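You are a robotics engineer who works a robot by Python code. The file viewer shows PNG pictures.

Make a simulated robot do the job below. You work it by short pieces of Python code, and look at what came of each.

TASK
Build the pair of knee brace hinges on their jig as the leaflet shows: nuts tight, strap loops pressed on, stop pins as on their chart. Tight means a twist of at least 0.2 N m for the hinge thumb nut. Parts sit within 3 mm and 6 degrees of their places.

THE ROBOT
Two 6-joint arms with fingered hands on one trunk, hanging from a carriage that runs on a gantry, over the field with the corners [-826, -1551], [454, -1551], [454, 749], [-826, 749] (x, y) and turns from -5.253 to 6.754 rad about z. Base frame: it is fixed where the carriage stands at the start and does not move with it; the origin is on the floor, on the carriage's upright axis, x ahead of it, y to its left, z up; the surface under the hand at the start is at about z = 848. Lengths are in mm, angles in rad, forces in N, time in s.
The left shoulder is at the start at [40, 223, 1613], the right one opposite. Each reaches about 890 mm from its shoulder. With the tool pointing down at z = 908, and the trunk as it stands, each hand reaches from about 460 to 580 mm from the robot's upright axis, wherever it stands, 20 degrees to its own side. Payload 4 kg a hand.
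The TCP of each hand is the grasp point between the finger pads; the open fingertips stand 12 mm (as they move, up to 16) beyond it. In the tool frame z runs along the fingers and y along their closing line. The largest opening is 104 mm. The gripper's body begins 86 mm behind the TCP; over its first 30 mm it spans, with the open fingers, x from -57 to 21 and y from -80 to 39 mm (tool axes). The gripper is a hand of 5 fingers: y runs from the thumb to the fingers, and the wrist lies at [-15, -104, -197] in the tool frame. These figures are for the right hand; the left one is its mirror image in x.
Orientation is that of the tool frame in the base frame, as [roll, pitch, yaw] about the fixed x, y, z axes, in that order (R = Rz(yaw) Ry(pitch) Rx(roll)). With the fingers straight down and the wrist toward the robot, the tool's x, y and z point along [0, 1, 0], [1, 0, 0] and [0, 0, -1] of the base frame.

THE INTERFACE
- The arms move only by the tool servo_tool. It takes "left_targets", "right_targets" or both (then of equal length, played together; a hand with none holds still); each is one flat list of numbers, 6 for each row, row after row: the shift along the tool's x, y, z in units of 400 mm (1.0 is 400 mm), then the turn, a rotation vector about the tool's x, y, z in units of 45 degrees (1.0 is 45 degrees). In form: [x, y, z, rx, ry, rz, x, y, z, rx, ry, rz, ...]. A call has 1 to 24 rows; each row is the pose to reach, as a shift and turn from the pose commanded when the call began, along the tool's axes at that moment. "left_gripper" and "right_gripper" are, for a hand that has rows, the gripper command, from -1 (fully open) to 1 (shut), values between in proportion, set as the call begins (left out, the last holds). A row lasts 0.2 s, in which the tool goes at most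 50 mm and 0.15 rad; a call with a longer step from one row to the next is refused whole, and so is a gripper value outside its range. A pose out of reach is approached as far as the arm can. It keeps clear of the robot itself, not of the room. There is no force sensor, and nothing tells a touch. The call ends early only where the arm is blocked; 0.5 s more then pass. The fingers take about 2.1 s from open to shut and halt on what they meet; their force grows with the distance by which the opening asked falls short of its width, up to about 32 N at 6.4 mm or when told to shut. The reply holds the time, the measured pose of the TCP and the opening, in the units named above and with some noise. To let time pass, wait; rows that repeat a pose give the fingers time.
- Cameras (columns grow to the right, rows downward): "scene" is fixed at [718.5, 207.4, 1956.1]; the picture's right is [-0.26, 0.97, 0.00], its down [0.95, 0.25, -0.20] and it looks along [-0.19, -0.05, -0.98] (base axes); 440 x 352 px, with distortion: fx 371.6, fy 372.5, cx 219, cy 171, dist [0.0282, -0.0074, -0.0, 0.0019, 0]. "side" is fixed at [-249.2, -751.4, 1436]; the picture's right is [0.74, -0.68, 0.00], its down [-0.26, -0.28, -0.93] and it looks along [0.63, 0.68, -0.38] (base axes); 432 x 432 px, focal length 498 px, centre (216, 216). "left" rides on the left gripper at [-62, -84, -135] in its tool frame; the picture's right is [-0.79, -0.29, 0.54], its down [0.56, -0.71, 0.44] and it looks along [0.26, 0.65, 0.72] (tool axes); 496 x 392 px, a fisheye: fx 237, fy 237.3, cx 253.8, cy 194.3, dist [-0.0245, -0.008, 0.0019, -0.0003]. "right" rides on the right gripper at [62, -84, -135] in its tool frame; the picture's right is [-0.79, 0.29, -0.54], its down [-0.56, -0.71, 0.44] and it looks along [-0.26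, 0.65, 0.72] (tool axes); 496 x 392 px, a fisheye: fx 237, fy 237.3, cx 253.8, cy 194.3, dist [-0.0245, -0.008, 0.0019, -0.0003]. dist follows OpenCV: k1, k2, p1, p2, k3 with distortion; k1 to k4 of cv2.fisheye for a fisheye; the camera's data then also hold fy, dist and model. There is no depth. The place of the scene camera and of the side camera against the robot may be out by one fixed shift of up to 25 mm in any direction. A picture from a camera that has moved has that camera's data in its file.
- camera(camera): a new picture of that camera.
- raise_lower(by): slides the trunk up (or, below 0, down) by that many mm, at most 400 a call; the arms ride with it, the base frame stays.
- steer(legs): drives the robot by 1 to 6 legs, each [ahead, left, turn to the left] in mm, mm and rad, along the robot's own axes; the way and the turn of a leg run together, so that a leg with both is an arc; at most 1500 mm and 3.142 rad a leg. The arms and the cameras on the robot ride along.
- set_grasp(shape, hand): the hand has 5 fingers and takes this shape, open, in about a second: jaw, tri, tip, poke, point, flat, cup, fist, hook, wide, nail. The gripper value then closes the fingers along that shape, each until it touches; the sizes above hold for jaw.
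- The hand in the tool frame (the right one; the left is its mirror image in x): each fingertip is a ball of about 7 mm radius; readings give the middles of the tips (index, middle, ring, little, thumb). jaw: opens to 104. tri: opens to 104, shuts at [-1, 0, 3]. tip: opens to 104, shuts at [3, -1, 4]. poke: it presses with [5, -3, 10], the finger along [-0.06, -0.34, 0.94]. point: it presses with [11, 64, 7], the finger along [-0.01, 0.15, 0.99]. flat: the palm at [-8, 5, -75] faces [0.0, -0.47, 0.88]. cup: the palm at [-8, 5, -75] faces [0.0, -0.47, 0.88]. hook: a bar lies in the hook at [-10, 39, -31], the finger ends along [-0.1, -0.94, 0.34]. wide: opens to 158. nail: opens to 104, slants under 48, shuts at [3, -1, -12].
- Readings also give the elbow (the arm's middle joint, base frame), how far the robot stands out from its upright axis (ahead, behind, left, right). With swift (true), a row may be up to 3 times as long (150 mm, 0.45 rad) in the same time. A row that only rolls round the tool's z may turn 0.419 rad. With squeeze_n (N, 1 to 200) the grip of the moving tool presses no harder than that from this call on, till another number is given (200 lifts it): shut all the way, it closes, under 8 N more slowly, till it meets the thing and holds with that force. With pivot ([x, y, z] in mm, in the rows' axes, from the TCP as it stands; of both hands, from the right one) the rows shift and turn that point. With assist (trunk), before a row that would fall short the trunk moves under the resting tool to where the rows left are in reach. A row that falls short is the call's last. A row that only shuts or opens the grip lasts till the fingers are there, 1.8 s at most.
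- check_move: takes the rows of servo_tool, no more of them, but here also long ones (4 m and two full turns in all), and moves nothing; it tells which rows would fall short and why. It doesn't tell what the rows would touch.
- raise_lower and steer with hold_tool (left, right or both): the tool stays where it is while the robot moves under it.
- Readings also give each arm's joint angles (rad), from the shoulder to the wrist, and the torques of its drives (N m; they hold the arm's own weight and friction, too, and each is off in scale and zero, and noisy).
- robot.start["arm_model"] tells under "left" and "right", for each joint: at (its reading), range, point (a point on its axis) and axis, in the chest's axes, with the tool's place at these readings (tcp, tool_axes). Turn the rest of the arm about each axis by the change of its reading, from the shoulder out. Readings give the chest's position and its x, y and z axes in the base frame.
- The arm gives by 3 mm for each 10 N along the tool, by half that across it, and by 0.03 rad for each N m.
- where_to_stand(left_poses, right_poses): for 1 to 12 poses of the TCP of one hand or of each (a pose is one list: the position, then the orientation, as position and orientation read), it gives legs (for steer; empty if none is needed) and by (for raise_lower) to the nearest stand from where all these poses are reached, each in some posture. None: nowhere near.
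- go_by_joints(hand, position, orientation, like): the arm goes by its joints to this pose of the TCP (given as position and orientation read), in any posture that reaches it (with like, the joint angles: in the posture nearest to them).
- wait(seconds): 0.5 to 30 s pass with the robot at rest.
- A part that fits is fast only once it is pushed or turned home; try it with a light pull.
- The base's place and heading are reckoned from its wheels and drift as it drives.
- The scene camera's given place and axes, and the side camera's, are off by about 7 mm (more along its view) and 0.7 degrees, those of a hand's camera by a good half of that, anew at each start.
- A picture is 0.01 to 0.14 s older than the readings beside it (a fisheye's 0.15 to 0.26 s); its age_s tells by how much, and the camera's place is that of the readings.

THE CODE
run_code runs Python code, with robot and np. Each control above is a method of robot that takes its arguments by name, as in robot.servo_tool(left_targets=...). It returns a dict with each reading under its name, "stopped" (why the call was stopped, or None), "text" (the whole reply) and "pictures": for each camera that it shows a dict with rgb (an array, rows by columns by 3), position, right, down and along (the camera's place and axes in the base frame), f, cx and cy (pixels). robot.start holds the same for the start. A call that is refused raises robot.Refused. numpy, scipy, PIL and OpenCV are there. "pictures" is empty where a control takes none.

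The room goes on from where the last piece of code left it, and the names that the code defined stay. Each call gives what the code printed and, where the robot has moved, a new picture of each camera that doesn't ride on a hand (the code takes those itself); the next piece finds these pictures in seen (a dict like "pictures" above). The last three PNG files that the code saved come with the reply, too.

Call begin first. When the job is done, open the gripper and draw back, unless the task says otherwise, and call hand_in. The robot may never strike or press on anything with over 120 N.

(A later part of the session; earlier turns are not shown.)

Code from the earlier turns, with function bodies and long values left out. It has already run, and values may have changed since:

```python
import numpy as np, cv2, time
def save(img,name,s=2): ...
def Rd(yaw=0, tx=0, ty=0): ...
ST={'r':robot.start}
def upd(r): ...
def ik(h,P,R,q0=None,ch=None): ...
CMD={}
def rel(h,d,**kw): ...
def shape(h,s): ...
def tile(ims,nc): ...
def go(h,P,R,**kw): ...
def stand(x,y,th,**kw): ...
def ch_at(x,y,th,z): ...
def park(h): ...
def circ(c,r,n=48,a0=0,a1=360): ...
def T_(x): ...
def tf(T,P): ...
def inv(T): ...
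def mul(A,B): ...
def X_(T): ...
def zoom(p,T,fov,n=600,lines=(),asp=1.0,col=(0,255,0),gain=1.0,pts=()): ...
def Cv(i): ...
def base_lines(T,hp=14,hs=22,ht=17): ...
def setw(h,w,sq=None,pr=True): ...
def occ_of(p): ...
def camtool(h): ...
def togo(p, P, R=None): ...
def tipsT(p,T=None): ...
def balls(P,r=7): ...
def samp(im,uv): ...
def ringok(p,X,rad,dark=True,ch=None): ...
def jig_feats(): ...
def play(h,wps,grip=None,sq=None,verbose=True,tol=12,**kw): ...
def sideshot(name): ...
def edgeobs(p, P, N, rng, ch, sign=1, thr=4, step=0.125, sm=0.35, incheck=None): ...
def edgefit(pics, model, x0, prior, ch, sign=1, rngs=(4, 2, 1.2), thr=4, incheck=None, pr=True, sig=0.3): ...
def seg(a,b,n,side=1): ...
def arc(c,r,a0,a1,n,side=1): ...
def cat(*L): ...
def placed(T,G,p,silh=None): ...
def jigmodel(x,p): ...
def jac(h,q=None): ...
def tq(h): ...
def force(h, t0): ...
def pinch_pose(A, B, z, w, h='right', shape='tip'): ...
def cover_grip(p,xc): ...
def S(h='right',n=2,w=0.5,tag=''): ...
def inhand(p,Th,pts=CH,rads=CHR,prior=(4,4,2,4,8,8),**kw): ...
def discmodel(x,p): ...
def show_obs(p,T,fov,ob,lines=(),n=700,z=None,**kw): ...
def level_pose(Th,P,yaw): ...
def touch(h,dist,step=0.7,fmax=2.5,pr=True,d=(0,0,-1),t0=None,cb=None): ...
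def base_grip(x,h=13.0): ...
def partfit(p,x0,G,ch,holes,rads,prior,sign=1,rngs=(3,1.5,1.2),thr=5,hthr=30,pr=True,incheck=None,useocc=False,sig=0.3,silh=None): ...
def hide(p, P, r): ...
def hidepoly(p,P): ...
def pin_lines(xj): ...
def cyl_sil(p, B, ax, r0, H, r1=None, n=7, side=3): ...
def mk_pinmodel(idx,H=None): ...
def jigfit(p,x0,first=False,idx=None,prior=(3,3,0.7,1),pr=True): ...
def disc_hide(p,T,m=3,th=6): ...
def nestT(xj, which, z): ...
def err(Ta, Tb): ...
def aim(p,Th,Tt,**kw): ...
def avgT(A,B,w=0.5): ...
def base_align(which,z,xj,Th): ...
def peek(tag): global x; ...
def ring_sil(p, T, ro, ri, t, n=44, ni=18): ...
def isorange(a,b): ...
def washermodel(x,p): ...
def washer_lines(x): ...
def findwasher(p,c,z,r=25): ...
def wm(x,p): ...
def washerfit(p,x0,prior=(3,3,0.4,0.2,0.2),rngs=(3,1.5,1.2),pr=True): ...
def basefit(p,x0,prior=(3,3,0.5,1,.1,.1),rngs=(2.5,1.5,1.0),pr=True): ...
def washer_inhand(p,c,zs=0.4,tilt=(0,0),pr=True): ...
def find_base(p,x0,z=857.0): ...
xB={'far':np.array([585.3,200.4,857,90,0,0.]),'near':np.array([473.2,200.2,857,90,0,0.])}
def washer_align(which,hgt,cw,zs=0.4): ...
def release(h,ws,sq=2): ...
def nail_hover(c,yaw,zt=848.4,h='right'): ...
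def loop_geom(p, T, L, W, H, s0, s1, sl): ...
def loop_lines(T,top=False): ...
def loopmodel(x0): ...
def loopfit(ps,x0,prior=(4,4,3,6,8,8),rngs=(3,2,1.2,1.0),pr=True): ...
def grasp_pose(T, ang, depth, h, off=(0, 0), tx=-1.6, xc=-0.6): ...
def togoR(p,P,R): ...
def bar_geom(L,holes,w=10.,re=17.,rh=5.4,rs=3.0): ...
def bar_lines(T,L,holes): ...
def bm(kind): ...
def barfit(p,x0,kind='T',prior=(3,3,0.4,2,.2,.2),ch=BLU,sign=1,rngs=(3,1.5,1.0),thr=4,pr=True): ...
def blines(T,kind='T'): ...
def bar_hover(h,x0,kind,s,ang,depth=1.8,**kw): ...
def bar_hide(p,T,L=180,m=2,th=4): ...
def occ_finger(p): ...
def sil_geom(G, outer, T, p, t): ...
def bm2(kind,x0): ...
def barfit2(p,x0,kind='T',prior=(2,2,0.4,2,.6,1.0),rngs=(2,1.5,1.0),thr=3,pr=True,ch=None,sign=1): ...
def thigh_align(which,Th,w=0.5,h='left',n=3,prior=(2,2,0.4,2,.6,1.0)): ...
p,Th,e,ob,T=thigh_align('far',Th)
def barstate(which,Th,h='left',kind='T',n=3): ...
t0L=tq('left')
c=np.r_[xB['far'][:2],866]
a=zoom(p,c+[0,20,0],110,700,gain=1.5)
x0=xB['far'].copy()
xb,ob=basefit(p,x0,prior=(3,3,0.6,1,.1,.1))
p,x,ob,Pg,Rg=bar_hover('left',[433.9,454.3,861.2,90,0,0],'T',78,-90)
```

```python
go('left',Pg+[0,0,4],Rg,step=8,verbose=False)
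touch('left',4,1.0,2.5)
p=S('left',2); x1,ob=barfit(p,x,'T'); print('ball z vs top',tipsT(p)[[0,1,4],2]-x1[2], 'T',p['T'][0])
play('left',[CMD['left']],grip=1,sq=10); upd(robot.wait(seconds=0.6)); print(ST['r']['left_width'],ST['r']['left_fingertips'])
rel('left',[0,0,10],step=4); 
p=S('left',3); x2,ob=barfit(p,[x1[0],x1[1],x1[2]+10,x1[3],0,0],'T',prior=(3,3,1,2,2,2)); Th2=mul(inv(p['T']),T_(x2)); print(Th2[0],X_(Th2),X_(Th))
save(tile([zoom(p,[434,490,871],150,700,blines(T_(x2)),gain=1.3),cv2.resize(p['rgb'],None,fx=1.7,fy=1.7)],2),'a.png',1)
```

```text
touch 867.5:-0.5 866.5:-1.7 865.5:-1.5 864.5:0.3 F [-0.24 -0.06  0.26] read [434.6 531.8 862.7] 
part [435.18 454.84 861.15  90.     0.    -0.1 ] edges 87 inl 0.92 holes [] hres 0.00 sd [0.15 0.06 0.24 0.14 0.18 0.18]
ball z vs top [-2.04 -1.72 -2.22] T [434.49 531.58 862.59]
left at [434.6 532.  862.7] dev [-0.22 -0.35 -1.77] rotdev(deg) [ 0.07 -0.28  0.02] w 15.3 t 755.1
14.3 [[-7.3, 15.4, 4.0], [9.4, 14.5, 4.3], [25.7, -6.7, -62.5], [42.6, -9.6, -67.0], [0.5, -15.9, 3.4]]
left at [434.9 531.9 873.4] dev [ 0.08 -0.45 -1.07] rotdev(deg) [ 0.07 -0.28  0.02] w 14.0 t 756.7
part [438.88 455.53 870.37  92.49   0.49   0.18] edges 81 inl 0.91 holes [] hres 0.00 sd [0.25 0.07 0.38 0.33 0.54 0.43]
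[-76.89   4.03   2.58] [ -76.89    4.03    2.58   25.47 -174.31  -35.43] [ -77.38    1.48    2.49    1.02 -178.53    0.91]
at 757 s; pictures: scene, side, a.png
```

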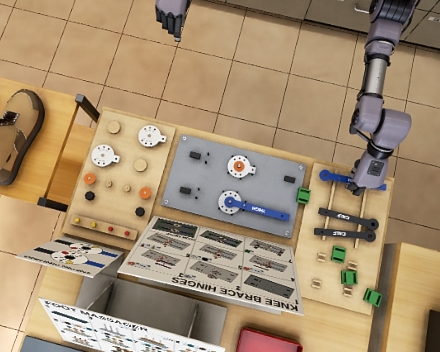

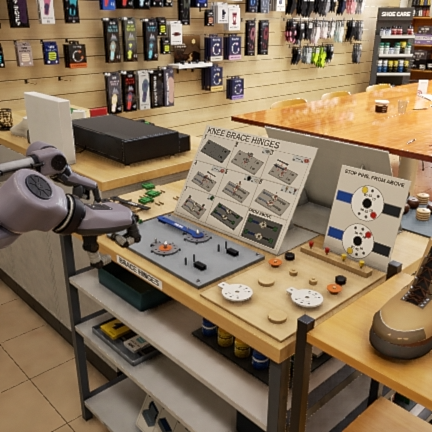

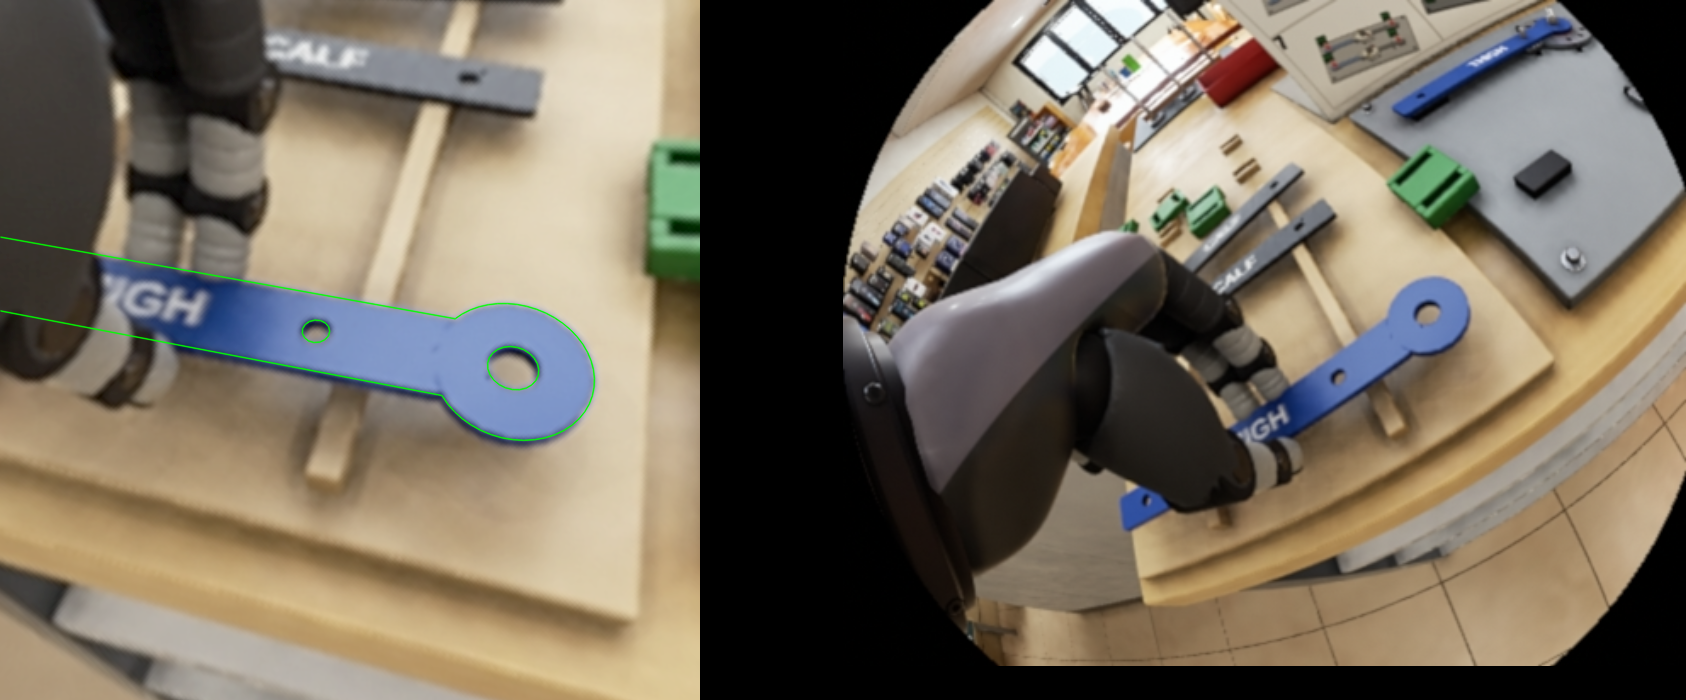

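```python
rel('left',[0,0,45],step=10,verbose=False)
p=S('left',3); x2,ob=barfit2(p,X_(mul(p['T'],Th2)),prior=(2,2,0.4,2,.6,1.0)); Th3=mul(inv(p['T']),T_(x2)); print(Th3[0])
Th=avgT(Th2,Th3,0.5); print(Th[0], X_(mul(p['T'],Th)))
stand(-80,20,0)
P,R=level_pose(Th,[474,199.6,893],90); go('left',P+[0,0,10],R,step=15,verbose=False); go('left',P,R,step=10)
p=S('left',3)
x,obb=barfit2(p,X_(mul(p['T'],Th)),prior=(2,2,0.4,2,.6,1.0)); print(mul(inv(p['T']),T_(x))[0])
bar_hide(p,T_(x)); x0=xB['near'].copy(); hidepoly(p,circ(x0[:3]+[0,0,1.5],20)); xb,ob=find_base(p,x0); xB['near']=xb
c=np.r_[xb[:2],868]
save(tile([zoom(p,c+[0,20,0],130,700,gain=1.5),zoom(p,c+[0,20,0],130,700,blines(T_(x))+base_lines(T_(xb),12,21,16),gain=1.5)],2),'a.png',1)
```

```text
part [439.47 454.39 914.39  92.47   0.04   1.7 ] edges 79 inl 0.67 holes [] hres 0.00 sd [0.19 0.08 0.28 0.32 0.44 0.44]
[-77.18   4.78   3.08]
[-77.04   4.41   2.83] [439.09 454.53 914.63  92.52   0.3    0.92]
drive None [-80.7, 17.8, 0.008] [-79.0, 18.5, 1422.1]
left at [473.5 278.8 895.8] dev [0.75 2.03 0.41] rotdev(deg) [-0.12 -0.03  0.4 ] w 14.2 t 763.3
part [474.02 201.51 893.02  90.02  -0.65  -1.99] edges 81 inl 0.63 holes [] hres 0.00 sd [0.2  0.08 0.3  0.28 0.46 0.52]
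[-77.14   4.4    2.13]
part [473.35 200.07 856.93  89.93  -0.03  -0.27] edges 94 inl 0.98 holes [] hres 0.00 sd [0.08 0.05 0.21 0.12 0.09 0.1 ]
at 764 s; pictures: scene, side, a.png
```

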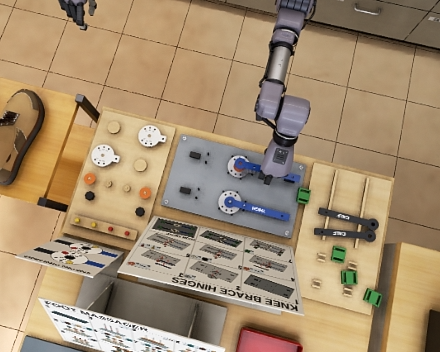

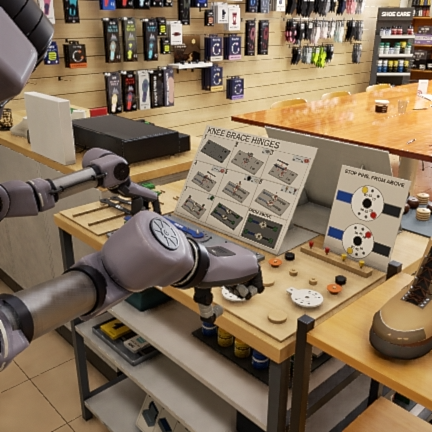

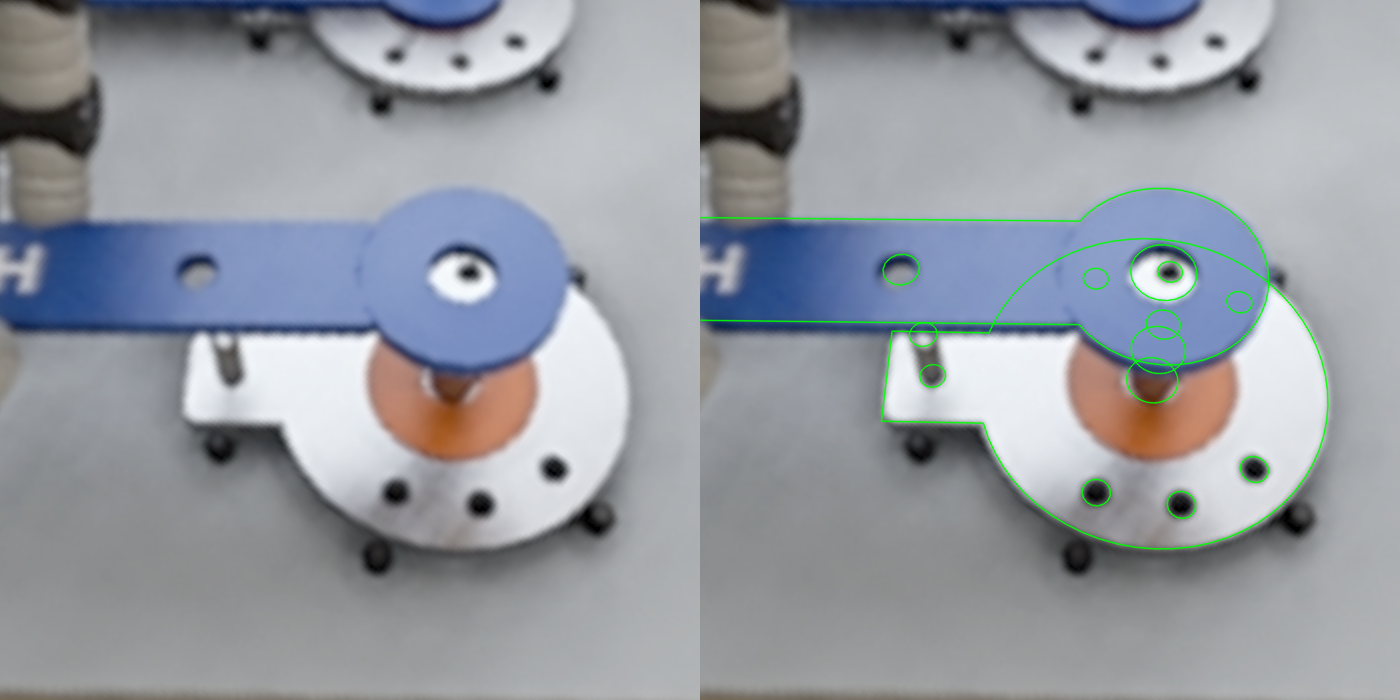

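```python
Th=(np.array([-77.1,4.0,2.1]),Th[1])
def tgt(which,z,yaw=0): 
    xb=xB[which]; return T_([xb[0],xb[1],xb[2]+z,xb[3]+yaw,0,0])
Pc,Rc=aim(p,Th,tgt('near',28)); go('left',Pc,Rc,step=5,verbose=False)
p,Th,e,ob,T=thigh_align('near',Th,w=0.3)
Pc,Rc=aim(p,Th,tgt('near',26.5)); go('left',Pc,Rc,step=5,verbose=False)
p,Th,e,ob,T=thigh_align('near',Th,w=0.3)
Pc,Rc=aim(p,Th,tgt('near',26.5)); go('left',Pc,Rc,step=5,verbose=False)
t0L=tq('left'); touch('left',5.25,0.75,2.5)
p,Th,e,ob,T=thigh_align('near',Th,w=0.0)
save(tile([zoom(p,c+[0,20,0],110,700,gain=1.5),zoom(p,c+[0,20,0],110,700,blines(mul(p['T'],Th))+base_lines(T,12,21,16),gain=1.5)],2),'a.png',1)
```

```text
part [473.92 199.92 886.51  89.44  -0.7   -1.18] edges 81 inl 0.70 holes [] hres 0.00 sd [0.19 0.08 0.28 0.27 0.44 0.49]
part [473.74 200.36 857.99  89.79  -0.05  -0.01] edges 92 inl 0.98 holes [] hres 0.00 sd [0.08 0.05 0.2  0.12 0.09 0.1 ]
bar vs base [ 0.05 -0.46 28.19 -0.2  -0.3  -0.12] tab hole [ 0.14 -0.46 28.04] Th [-77.09   4.06   1.96]
part [473.03 198.99 884.16  89.49  -0.84  -1.6 ] edges 81 inl 0.72 holes [] hres 0.00 sd [0.19 0.08 0.28 0.28 0.45 0.49]
part [473.37 199.29 857.24  89.85  -0.07  -0.01] edges 93 inl 0.98 holes [] hres 0.00 sd [0.1  0.06 0.23 0.13 0.09 0.1 ]
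bar vs base [-0.29 -0.36 26.54 -0.4  -0.71 -0.21] tab hole [-0.13 -0.36 26.24] Th [-77.06   4.05   1.8 ]
touch 885.6:0.0 884.9:0.6 884.1:-0.6 883.4:-0.5 882.6:0.5 881.9:-0.0 881.1:-0.1 F [ 0.17  0.16 -0.12] read [472.  276.9 881.5] 
part [471.88 200.6  880.42  89.05  -0.34  -0.43] edges 79 inl 0.72 holes [] hres 0.00 sd [0.21 0.08 0.32 0.3  0.47 0.52]
part [473.06 200.5  858.18  89.84  -0.02  -0.05] edges 104 inl 0.97 holes [] hres 0.00 sd [0.09 0.06 0.19 0.13 0.09 0.09]
bar vs base [-0.97  0.   21.68  0.22  0.31 -0.24] tab hole [-0.78 -0.   21.84] Th [-77.06   4.05   1.8 ]
at 770 s; pictures: scene, side, a.png
```

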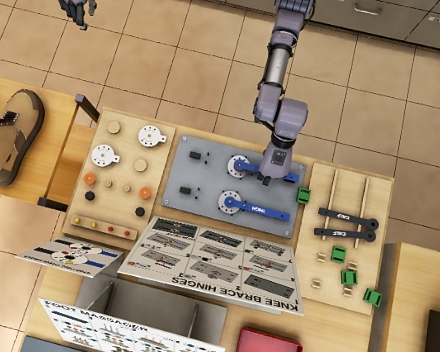

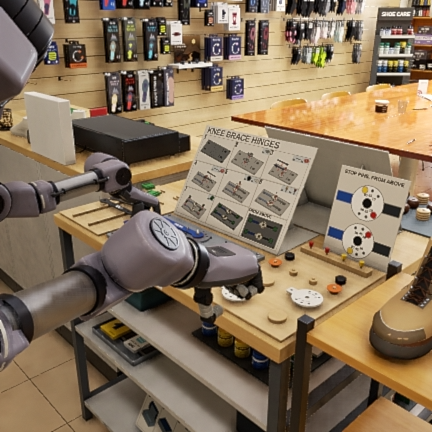

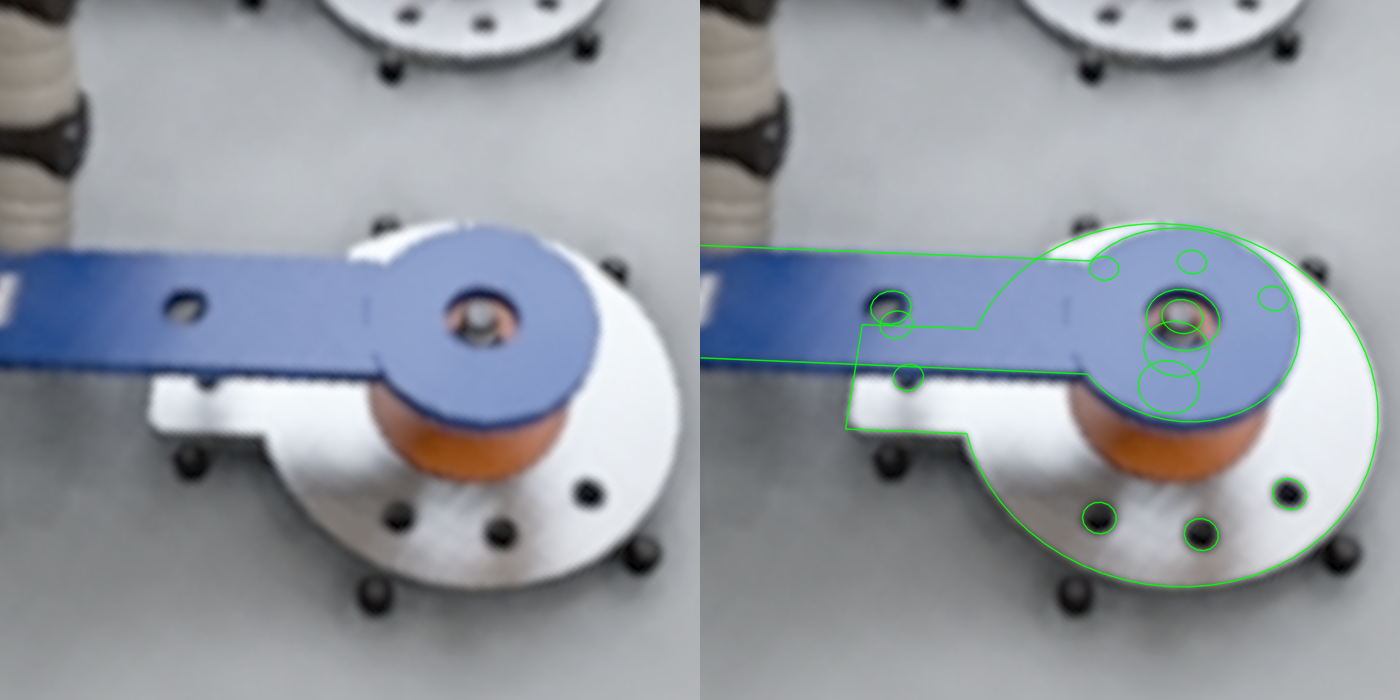

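```python
rel('left',[0.6,0,0],verbose=False)
touch('left',4.5,0.75,2.5,t0=t0L)
p,x=barstate('near',Th)
a=zoom(p,c+[0,20,0],110,700,gain=1.5)
touch('left',3,0.75,2.5,t0=t0L)
p,x=barstate('near',Th)
save(tile([a,zoom(p,c+[0,20,0],110,700,gain=1.5)],2),'a.png',1)
```

```text
touch 880.4:-0.3 879.6:1.8 878.9:0.5 878.1:-0.6 877.4:0.2 876.6:-0.7 F [ 0.37 -0.07 -0.71] read [473.  278.2 878.2] 
nominal [473.88 199.61 875.12  89.63   0.3    0.32] 
fit     [475.68 199.46 874.76  91.17   0.61  -0.13]  base [473.06 200.5  858.18  89.84]
touch 875.9:0.6 875.1:-0.5 874.4:0.5 873.6:0.6 F [-1.01 -0.22  0.58] read [473.3 276.2 873.3] 
nominal [474.07 199.4  871.2   89.71   0.26   0.27] 
fit     [473.66 199.78 872.9   89.19  -1.28  -0.35]  base [473.06 200.5  858.18  89.84]
at 776 s; pictures: scene, side, a.png
```

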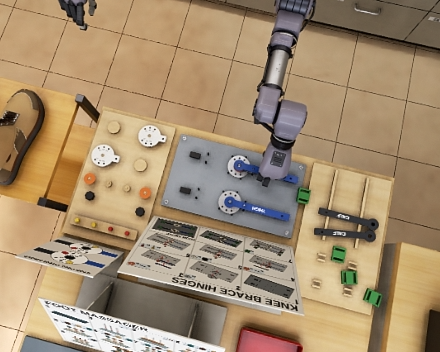

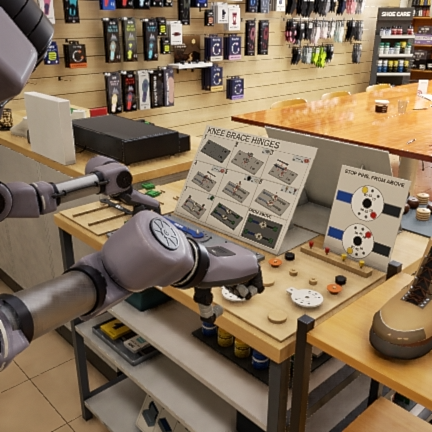

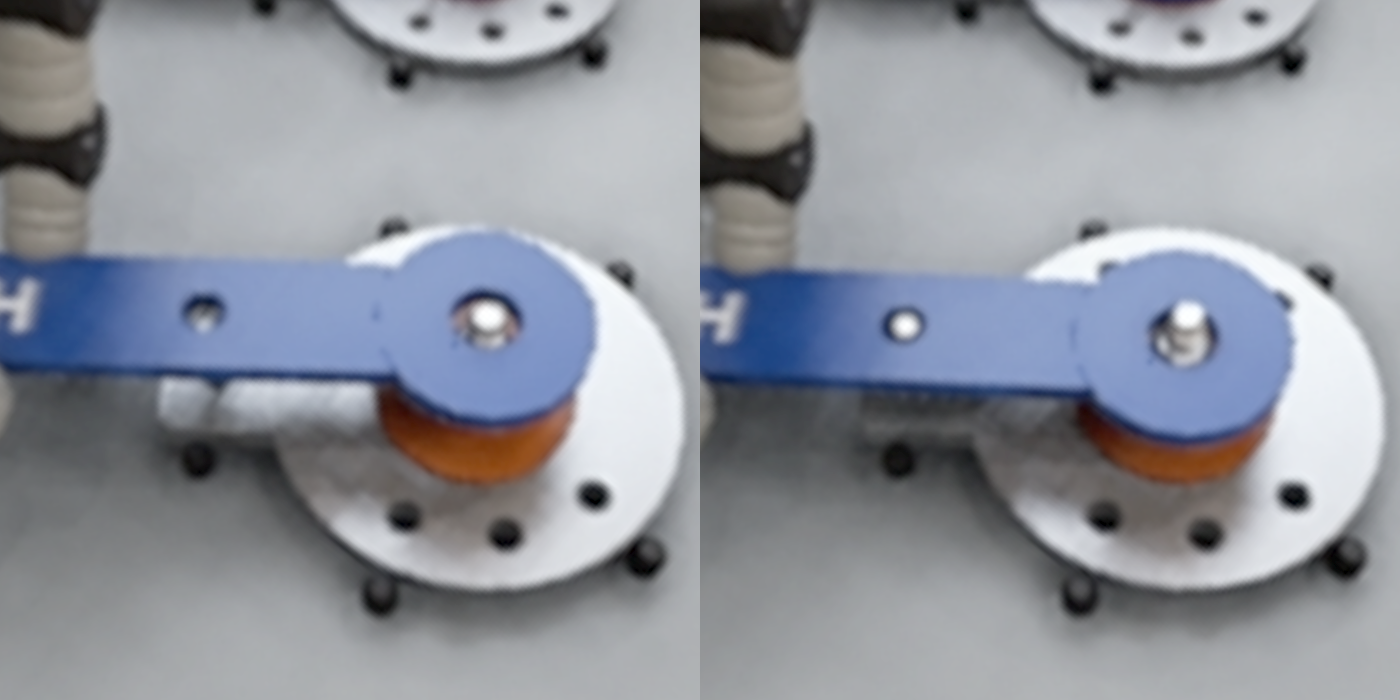

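```python
hit=touch('left',4.5,0.75,2.5,t0=t0L)
p,x=barstate('near',Th)
a=zoom(p,c+[0,20,0],110,700,gain=1.5)
if not hit and x[2]<870.5: touch('left',7,0.7,2.5,t0=t0L)
p,x=barstate('near',Th)
save(tile([a,zoom(p,c+[0,20,0],110,700,gain=1.5)],2),'a.png',1)
```

```text
touch 872.9:-0.2 872.1:-0.6 871.4:0.4 870.6:-0.3 869.9:-0.3 869.1:-0.6 F [ 0.2   0.36 -0.55] read [473.2 276.2 870.4] 
nominal [473.55 198.42 868.13  89.66   0.23   0.26] 
fit     [473.27 198.74 867.96  88.94  -0.18  -0.05]  base [473.06 200.5  858.18  89.84]
touch 868.4:0.8 867.7:-0.5 867.0:-0.6 866.3:0.2 865.6:0.1 864.9:0.7 864.2:1.0 863.5:0.6 862.8:4.8 F [-2.03 -0.07  4.83] read [475.2 277.  863.7] HIT
nominal [474.77 200.36 861.69  89.61   0.25   0.39] 
fit     [475.28 200.56 861.88  89.39  -0.45   0.97]  base [473.06 200.5  858.18  89.84]
at 783 s; pictures: scene, side, a.png
```

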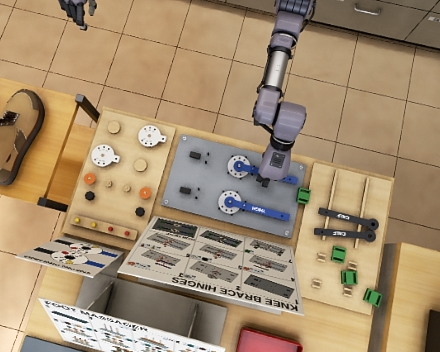

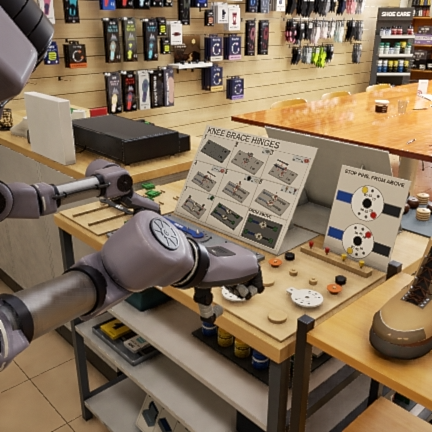

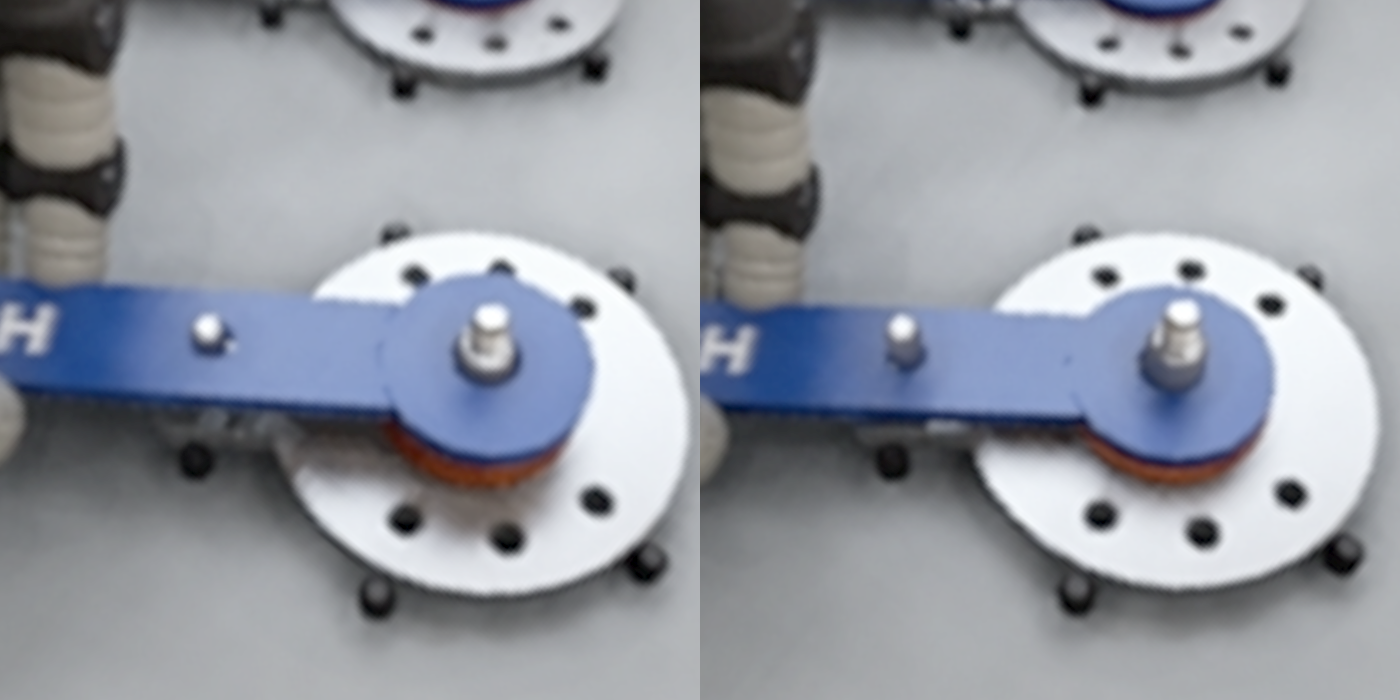

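```python
release('left',[18,22,31])
rel('left',[0,0,12],step=6,verbose=False); rel('left',[0,0,18])
p=S('left',3)
x0=xB['near'].copy(); x0[2]=857; x0[4:]=0
x,obb=barfit2(p,[*x0[:2],862.5,90,0,0],prior=(3,3,3,2,2.5,1.5),rngs=(3,2,1.2,1))
bar_hide(p,T_(x)); xb,ob=basefit(p,x0,prior=(3,3,0.6,1,.1,.1)); print(x-xb)
save(tile([zoom(p,c+[0,20,0],110,700,gain=1.5),zoom(p,c+[0,20,0],110,700,blines(T_([*xb[:2],xb[2]+5.5,xb[3],0,0]))+base_lines(T_(xb),12,21,16),gain=1.5)],2),'a.png',1)
save(p['rgb'],'b.png',2)
```

```text
left at [474.3 275.1 893.6] dev [ 0.9  -0.98  0.77] rotdev(deg) [ 0.02  0.09 -0.08] w 30.0 t 789.2
part [475.16 198.75 861.44  89.76  -0.03   2.02] edges 90 inl 0.72 holes [] hres 0.00 sd [0.31 0.11 0.63 0.15 0.25 0.67]
part [473.45 198.62 857.91  89.63  -0.01  -0.01] edges 140 inl 0.93 holes [] hres 0.00 sd [0.08 0.05 0.17 0.13 0.09 0.09]
[ 1.71  0.13  3.54  0.13 -0.02  2.03]
at 790 s; pictures: scene, side, a.png, b.png
```

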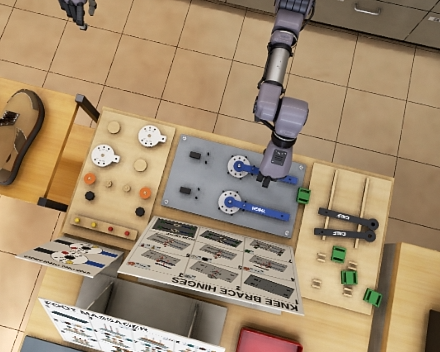

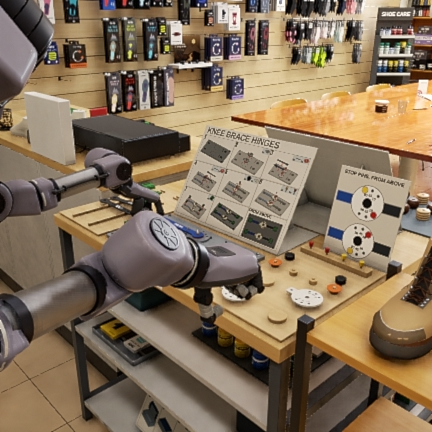

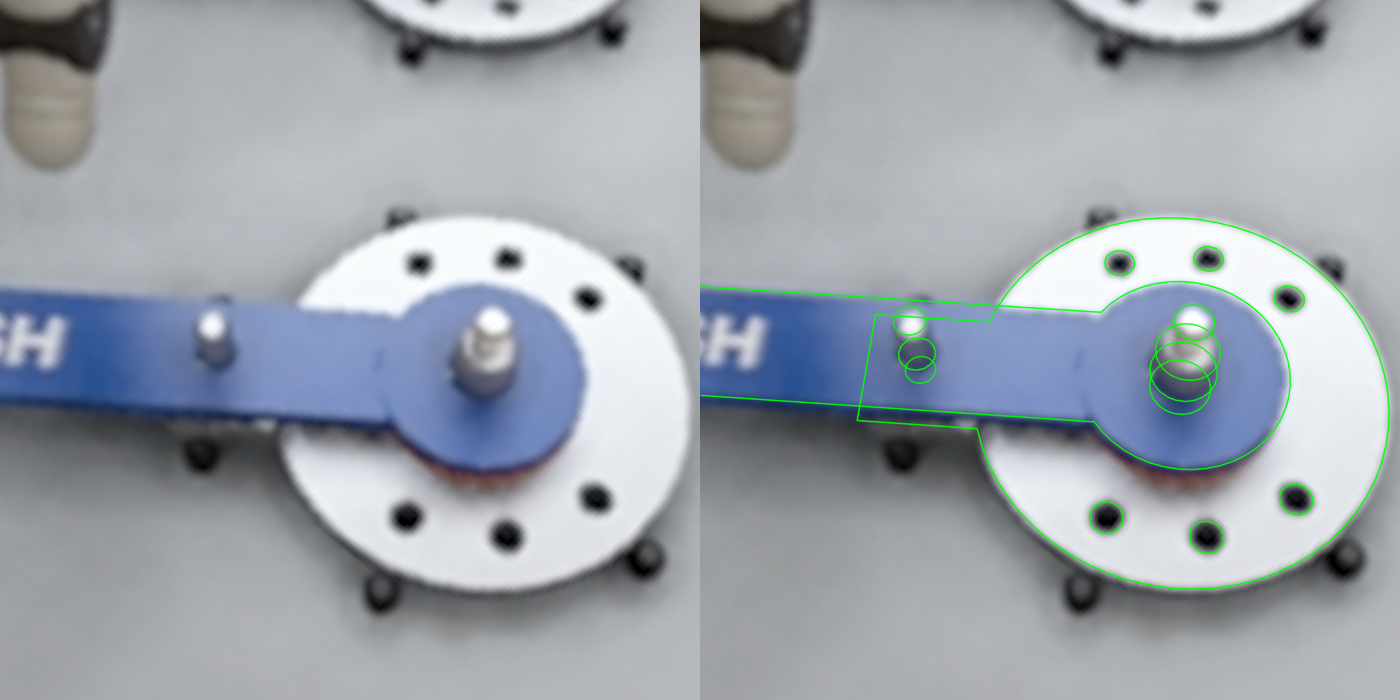

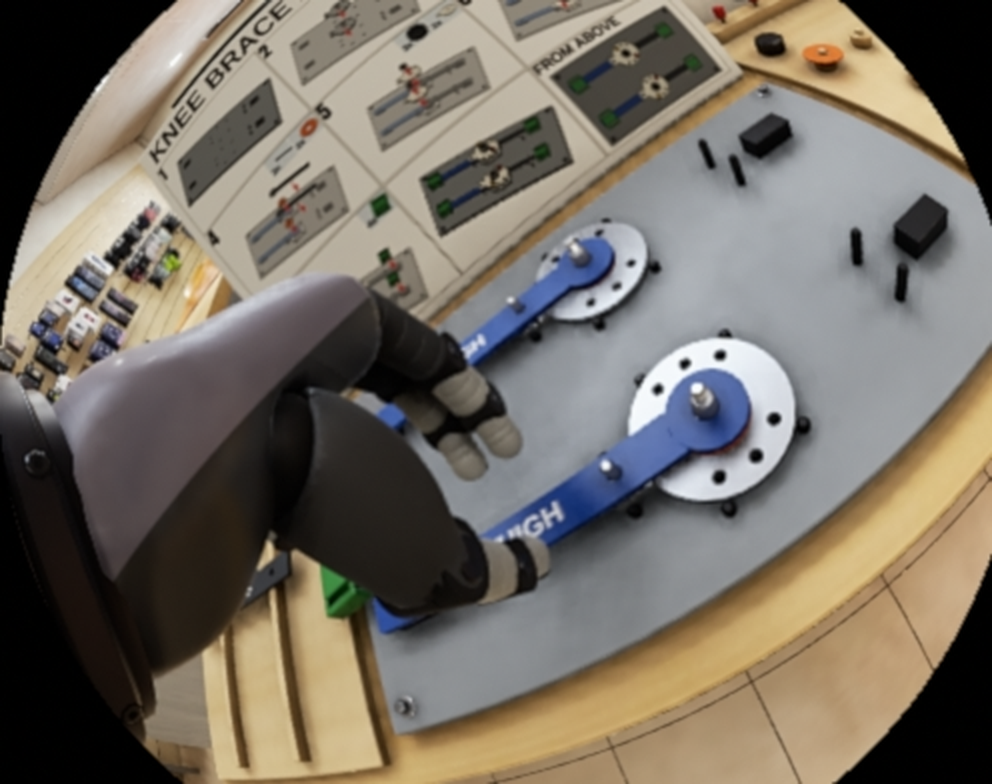

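```python
setw('left',31,sq=200,pr=False)
park('left')
stand(90,200,0)
shape('right','tri'); setw('right',46,sq=200)
def washer_hover(c,zt=860.7,depth=1.6,h='right'):
    P,R=grasp_pose(T_([c[0],c[1],zt,0,0,0]),0,depth,h)
    go(h,P+[0,0,60],R,verbose=False); go(h,P+[0,0,32],R,verbose=False)
    p=S(h,3); c=findwasher(p,c,zt,12); x,ob=washerfit(p,[*c,0,0],prior=(3,3,.3,.2,.2))
    P,R=grasp_pose(T_([x[0],x[1],zt,0,0,0]),0,depth,h); Pc,Rc=togo(p,P,R); go(h,Pc+[0,0,14],R,step=10,verbose=False)
    p=S(h,3); x,ob=washerfit(p,[x[0],x[1],zt,0,0],prior=(3,3,.3,.2,.2))
    P,R=grasp_pose(T_([x[0],x[1],zt,0,0,0]),0,depth,h); Pc2,Rc=togo(p,P,R); print(Pc,Pc2)
    return p,x,ob,(Pc+2*Pc2)/3,R
p,x,ob,Pg,Rg=washer_hover([621.6,-51.6])
save(tile([zoom(p,x[:3],100,700,washer_lines(x)+balls(tipsT(p)[[0,1,4]]),gain=1.3),cv2.resize(p['rgb'],None,fx=1.7,fy=1.7)],2),'a.png',1)
```

```text
left at [ 218.8  350.6 1026.7] dev [ 0.47 -0.32 -0.4 ] rotdev(deg) [-0.    0.08 -0.07] w 30.0 t 793.7
drive None [85.4, 200.2, 0.005] [87.0, 198.8, 1422.9]
right tri 95.6 [[9.9, 53.0, 4.3], [-10.2, 54.4, 4.2], [-26.0, -7.4, -55.9], [-42.3, -10.0, -61.9], [0.2, -57.7, 1.3]]
right w 45.2 idx [ 7.6 30.2  3.8] mid [-10.3  29.2   4. ] thumb [  0.1 -30.9   2.6]
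edge [623.36 -51.45 860.9   -0.05  -0.07] n 48 med 0.16 inl 0.98 sd [0.16 0.11 0.27 0.19 0.19]
edge [623.22 -52.51 860.85  -0.05  -0.05] n 46 med 0.13 inl 0.89 sd [0.17 0.11 0.26 0.19 0.19]
[621.93 -50.2  863.45] [622.73 -50.63 862.63]
at 804 s; pictures: scene, side, a.png
```

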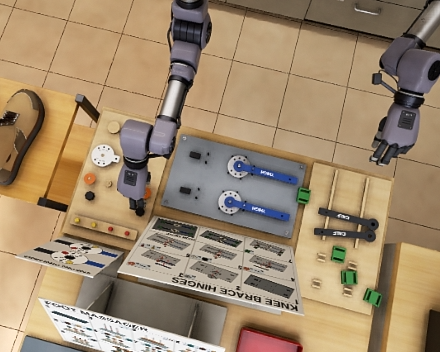

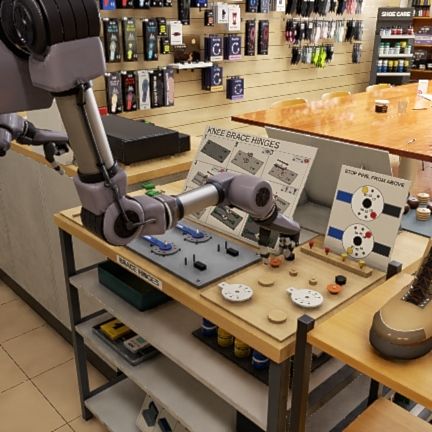

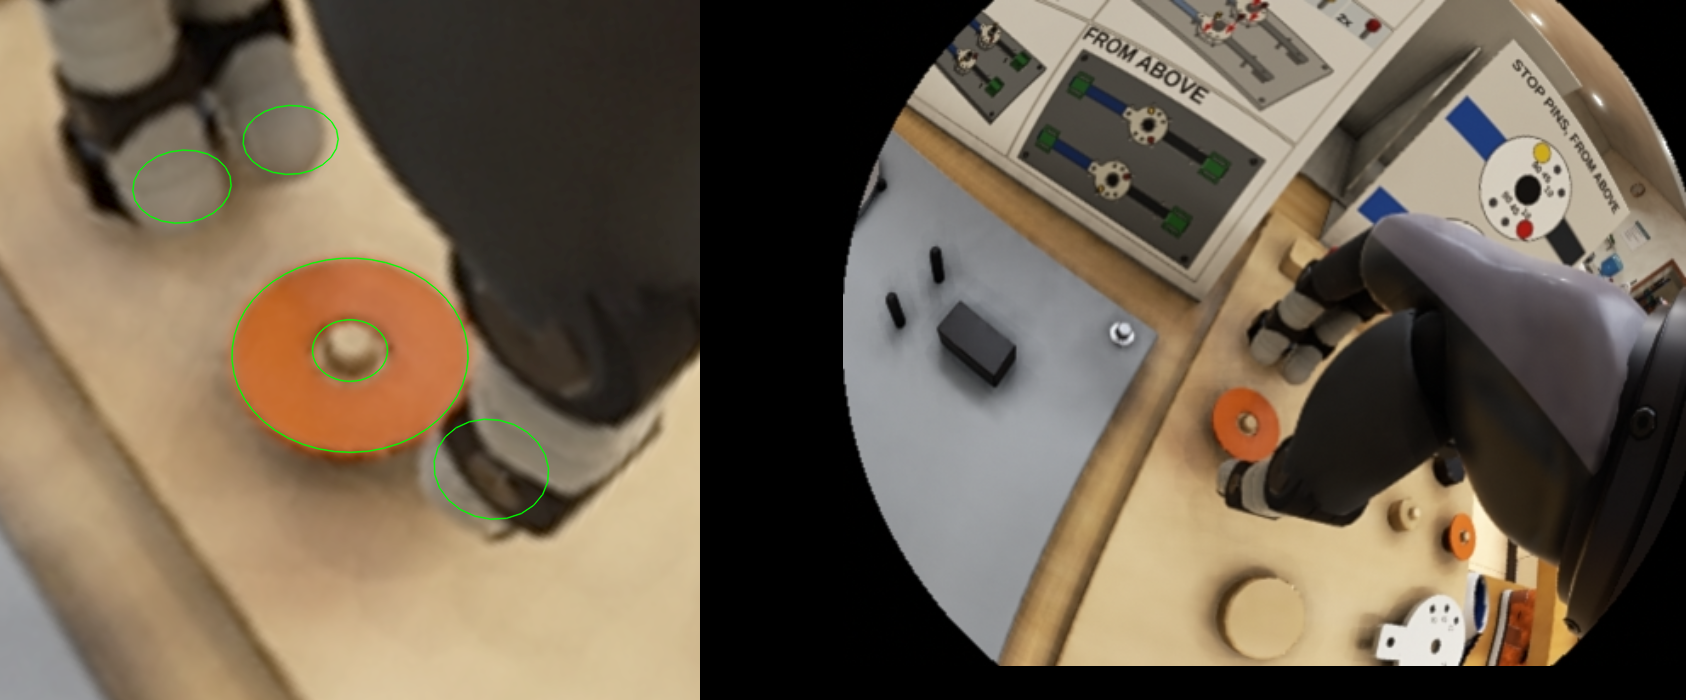

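```python
go('right',Pg+[0,0,3],Rg,step=8,verbose=False); touch('right',3,1,2.5)
setw('right',40)
p=S('right',3); x,ob=washerfit(p,[x[0],x[1],860.7,0,0],prior=(3,3,.3,.2,.2)); print('balls-washer',tipsT(p)[[0,1,4]]-x[:3])
a=zoom(p,x[:3],80,600,gain=1.3)
play('right',[CMD['right']],grip=1,sq=4,verbose=False); upd(robot.wait(seconds=1.0)); print(ST['r']['right_width'],ST['r']['right_fingertips'])
p=S('right',3); x2,ob=washerfit(p,[x[0],x[1],860.7,0,0],prior=(3,3,1,4,4)); print('balls-washer',tipsT(p)[[0,1,4]]-x2[:3])
save(tile([a,zoom(p,x[:3],80,600,gain=1.3)],2),'a.png',1)
```

```text
touch 864.9:0.7 863.9:1.5 862.9:2.0 F [-1.5   0.44  2.01] read [622.4 -51.9 863.5] 
right w 37.1 idx [ 8.1 26.5  4.8] mid [-9.9 26.4  4. ] thumb [  0.4 -27.7   2.9]
edge [623.23 -52.19 860.83  -0.02  -0.05] n 35 med 0.14 inl 0.83 sd [0.2  0.11 0.27 0.19 0.19]
balls-washer [[ 25.43   9.05  -1.72]
 [ 25.31  -8.95  -0.96]
 [-28.8    1.36  -1.39]]
20.3 [[6.2, 13.7, 3.0], [-9.6, 14.7, 3.4], [-26.7, -6.2, -62.0], [-41.7, -9.0, -67.2], [0.4, -16.8, 2.0]]
numpy/_core/fromnumeric.py:3860: RuntimeWarning: Mean of empty slice.
  return _methods._mean(a, axis=axis, dtype=dtype,
numpy/_core/_methods.py:144: RuntimeWarning: invalid value encountered in scalar divide
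  ret = ret.dtype.type(ret / rcount)
<string>:29: RuntimeWarning: Mean of empty slice.
edge [623.23 -52.19 860.7    0.     0.  ] n 0 med nan inl nan sd [3. 3. 1. 4. 4.]
balls-washer [[ 12.73   7.34  -0.09]
 [ 13.74  -9.36  -0.59]
 [-17.77   1.35  -0.47]]
at 811 s; pictures: scene, side, a.png
```

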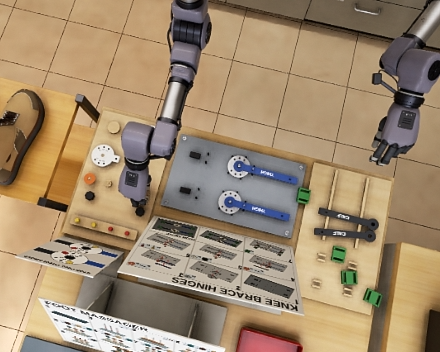

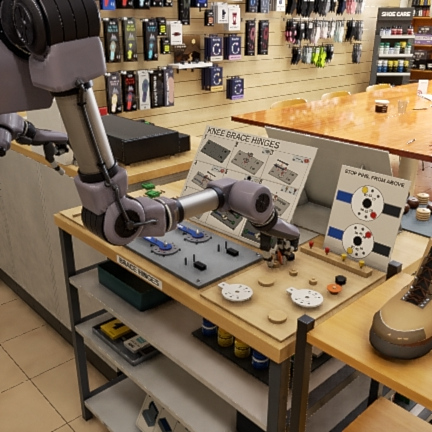

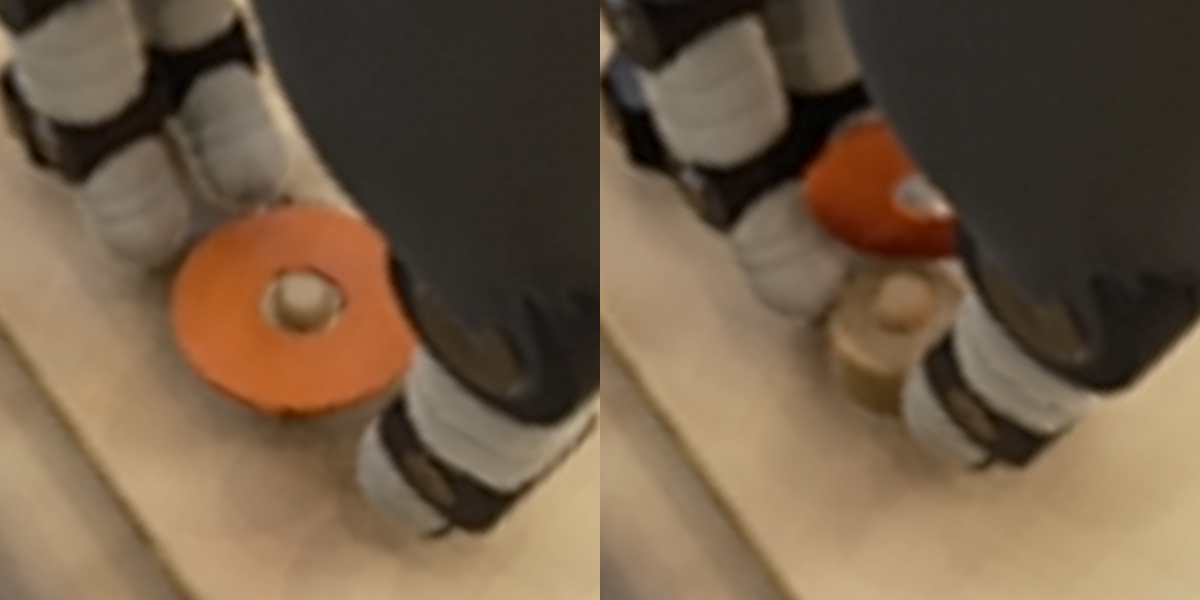

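```python
p=S('right',4)
print(p['tips'],p['T'][0])
ps=robot.camera(camera='side')['pictures']['side']
W=np.array([622,-52,873.])
save(tile([zoom(p,W,80,700,gain=1.8),zoom(ps,W,160,700,gain=1.5)],2),'a.png',1)
save(p['rgb'],'b.png',2)
```

```text
[[  6.6  12.8   2.6]
 [-10.5  14.7   3.5]
 [-26.7  -5.7 -61.4]
 [-42.4  -8.8 -66.3]
 [  0.2 -16.8   2.5]] [622.19 -51.02 863.17]
at 812 s; pictures: scene, side, a.png, b.png
```

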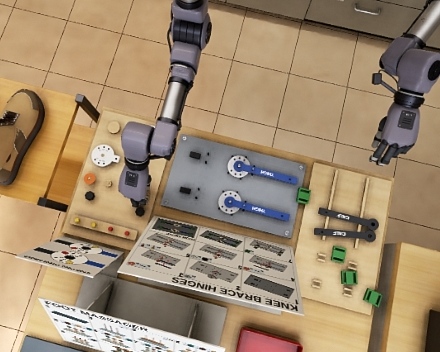

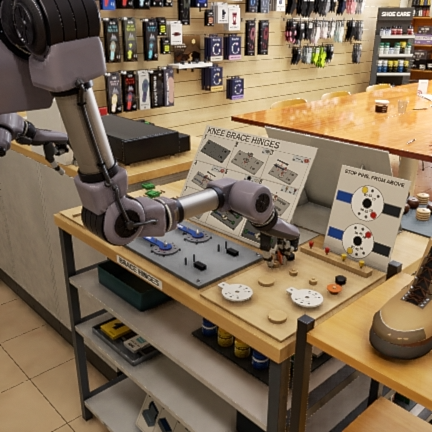

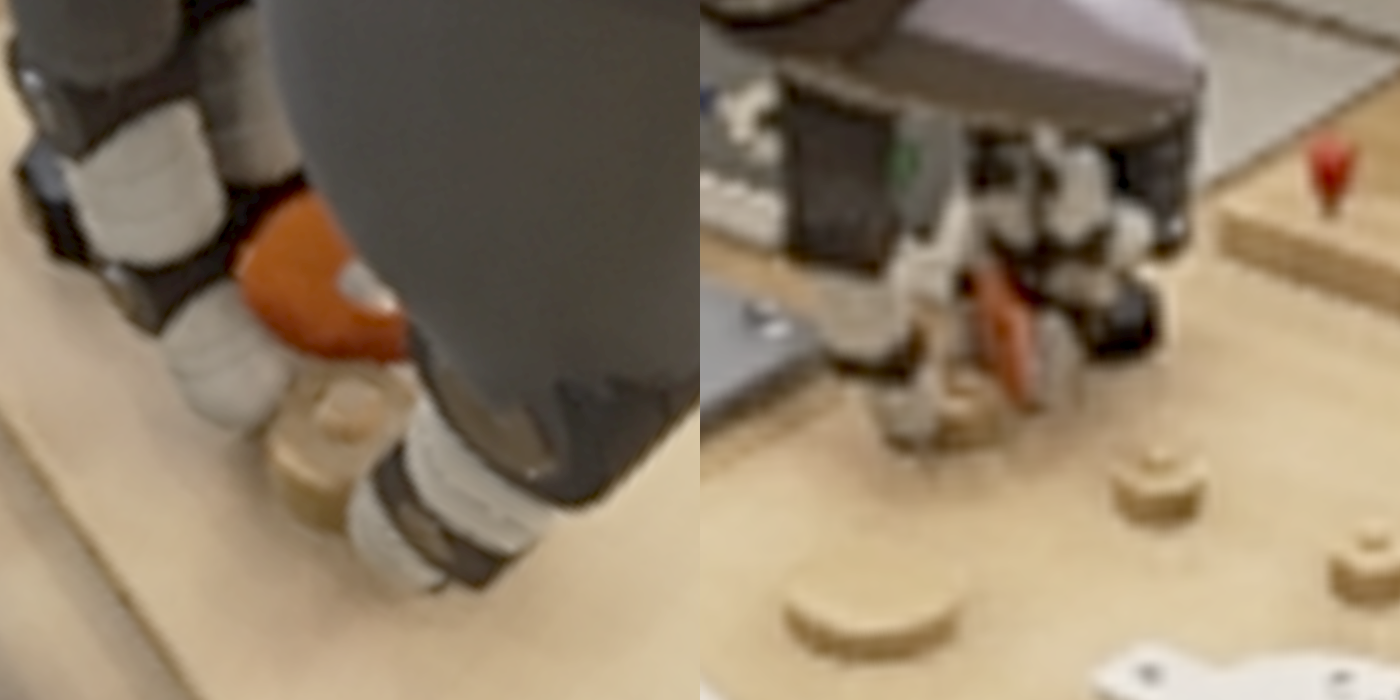

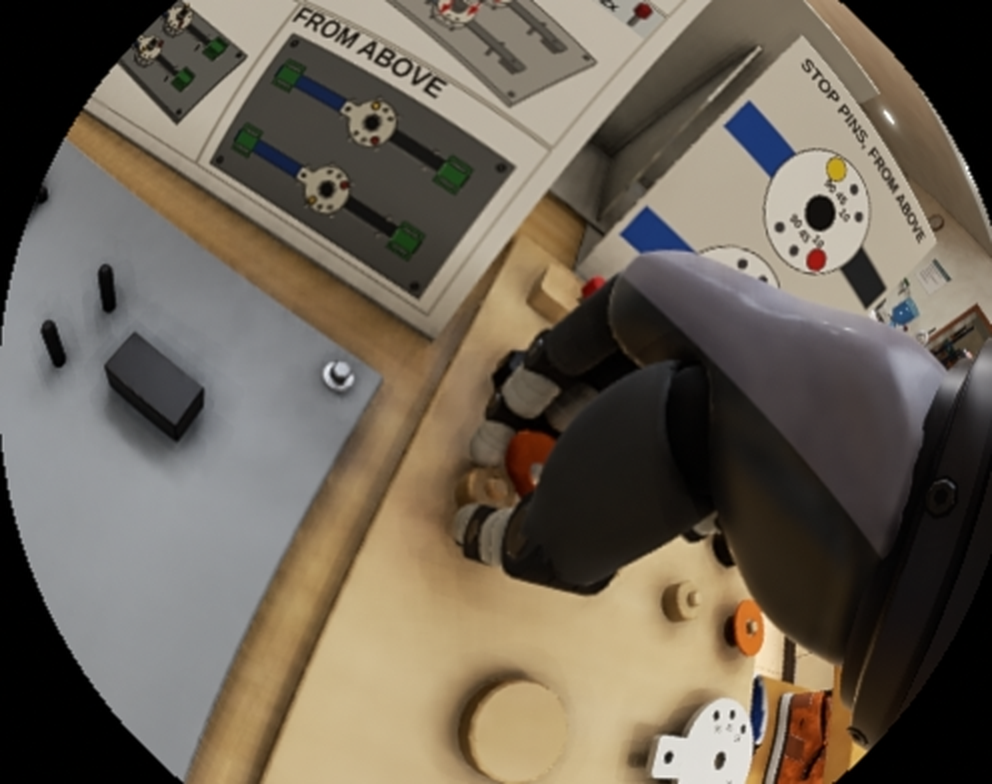

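```python
ims=[]
def both(W,fh=90,fs=140,n=350):
    p=S('right',2,0.5); ps=robot.camera(camera='side')['pictures']['side']
    return p,[zoom(p,W,fh,n,gain=1.6),zoom(ps,W,fs,n,gain=1.4)]
W=np.array([625,-58,864.])
play('right',[CMD['right']],grip=1,sq=1,verbose=False)
p,a=both(W); ims+=a; print(ST['r']['right_width'])
for w in [23.5,27]:
    setw('right',w); p,a=both(W); ims+=a
save(tile(ims[0::2]+ims[1::2],3),'a.png',1)
```

```text
18.3
right w 23.8 idx [ 7.3 17.9  2.5] mid [-8.6 19.5  4.2] thumb [  0.1 -19.    3. ]
right w 27.7 idx [ 6.6 20.   4.1] mid [-10.   21.5   4.1] thumb [  0.1 -20.6   3.2]
at 817 s; pictures: scene, side, a.png
```

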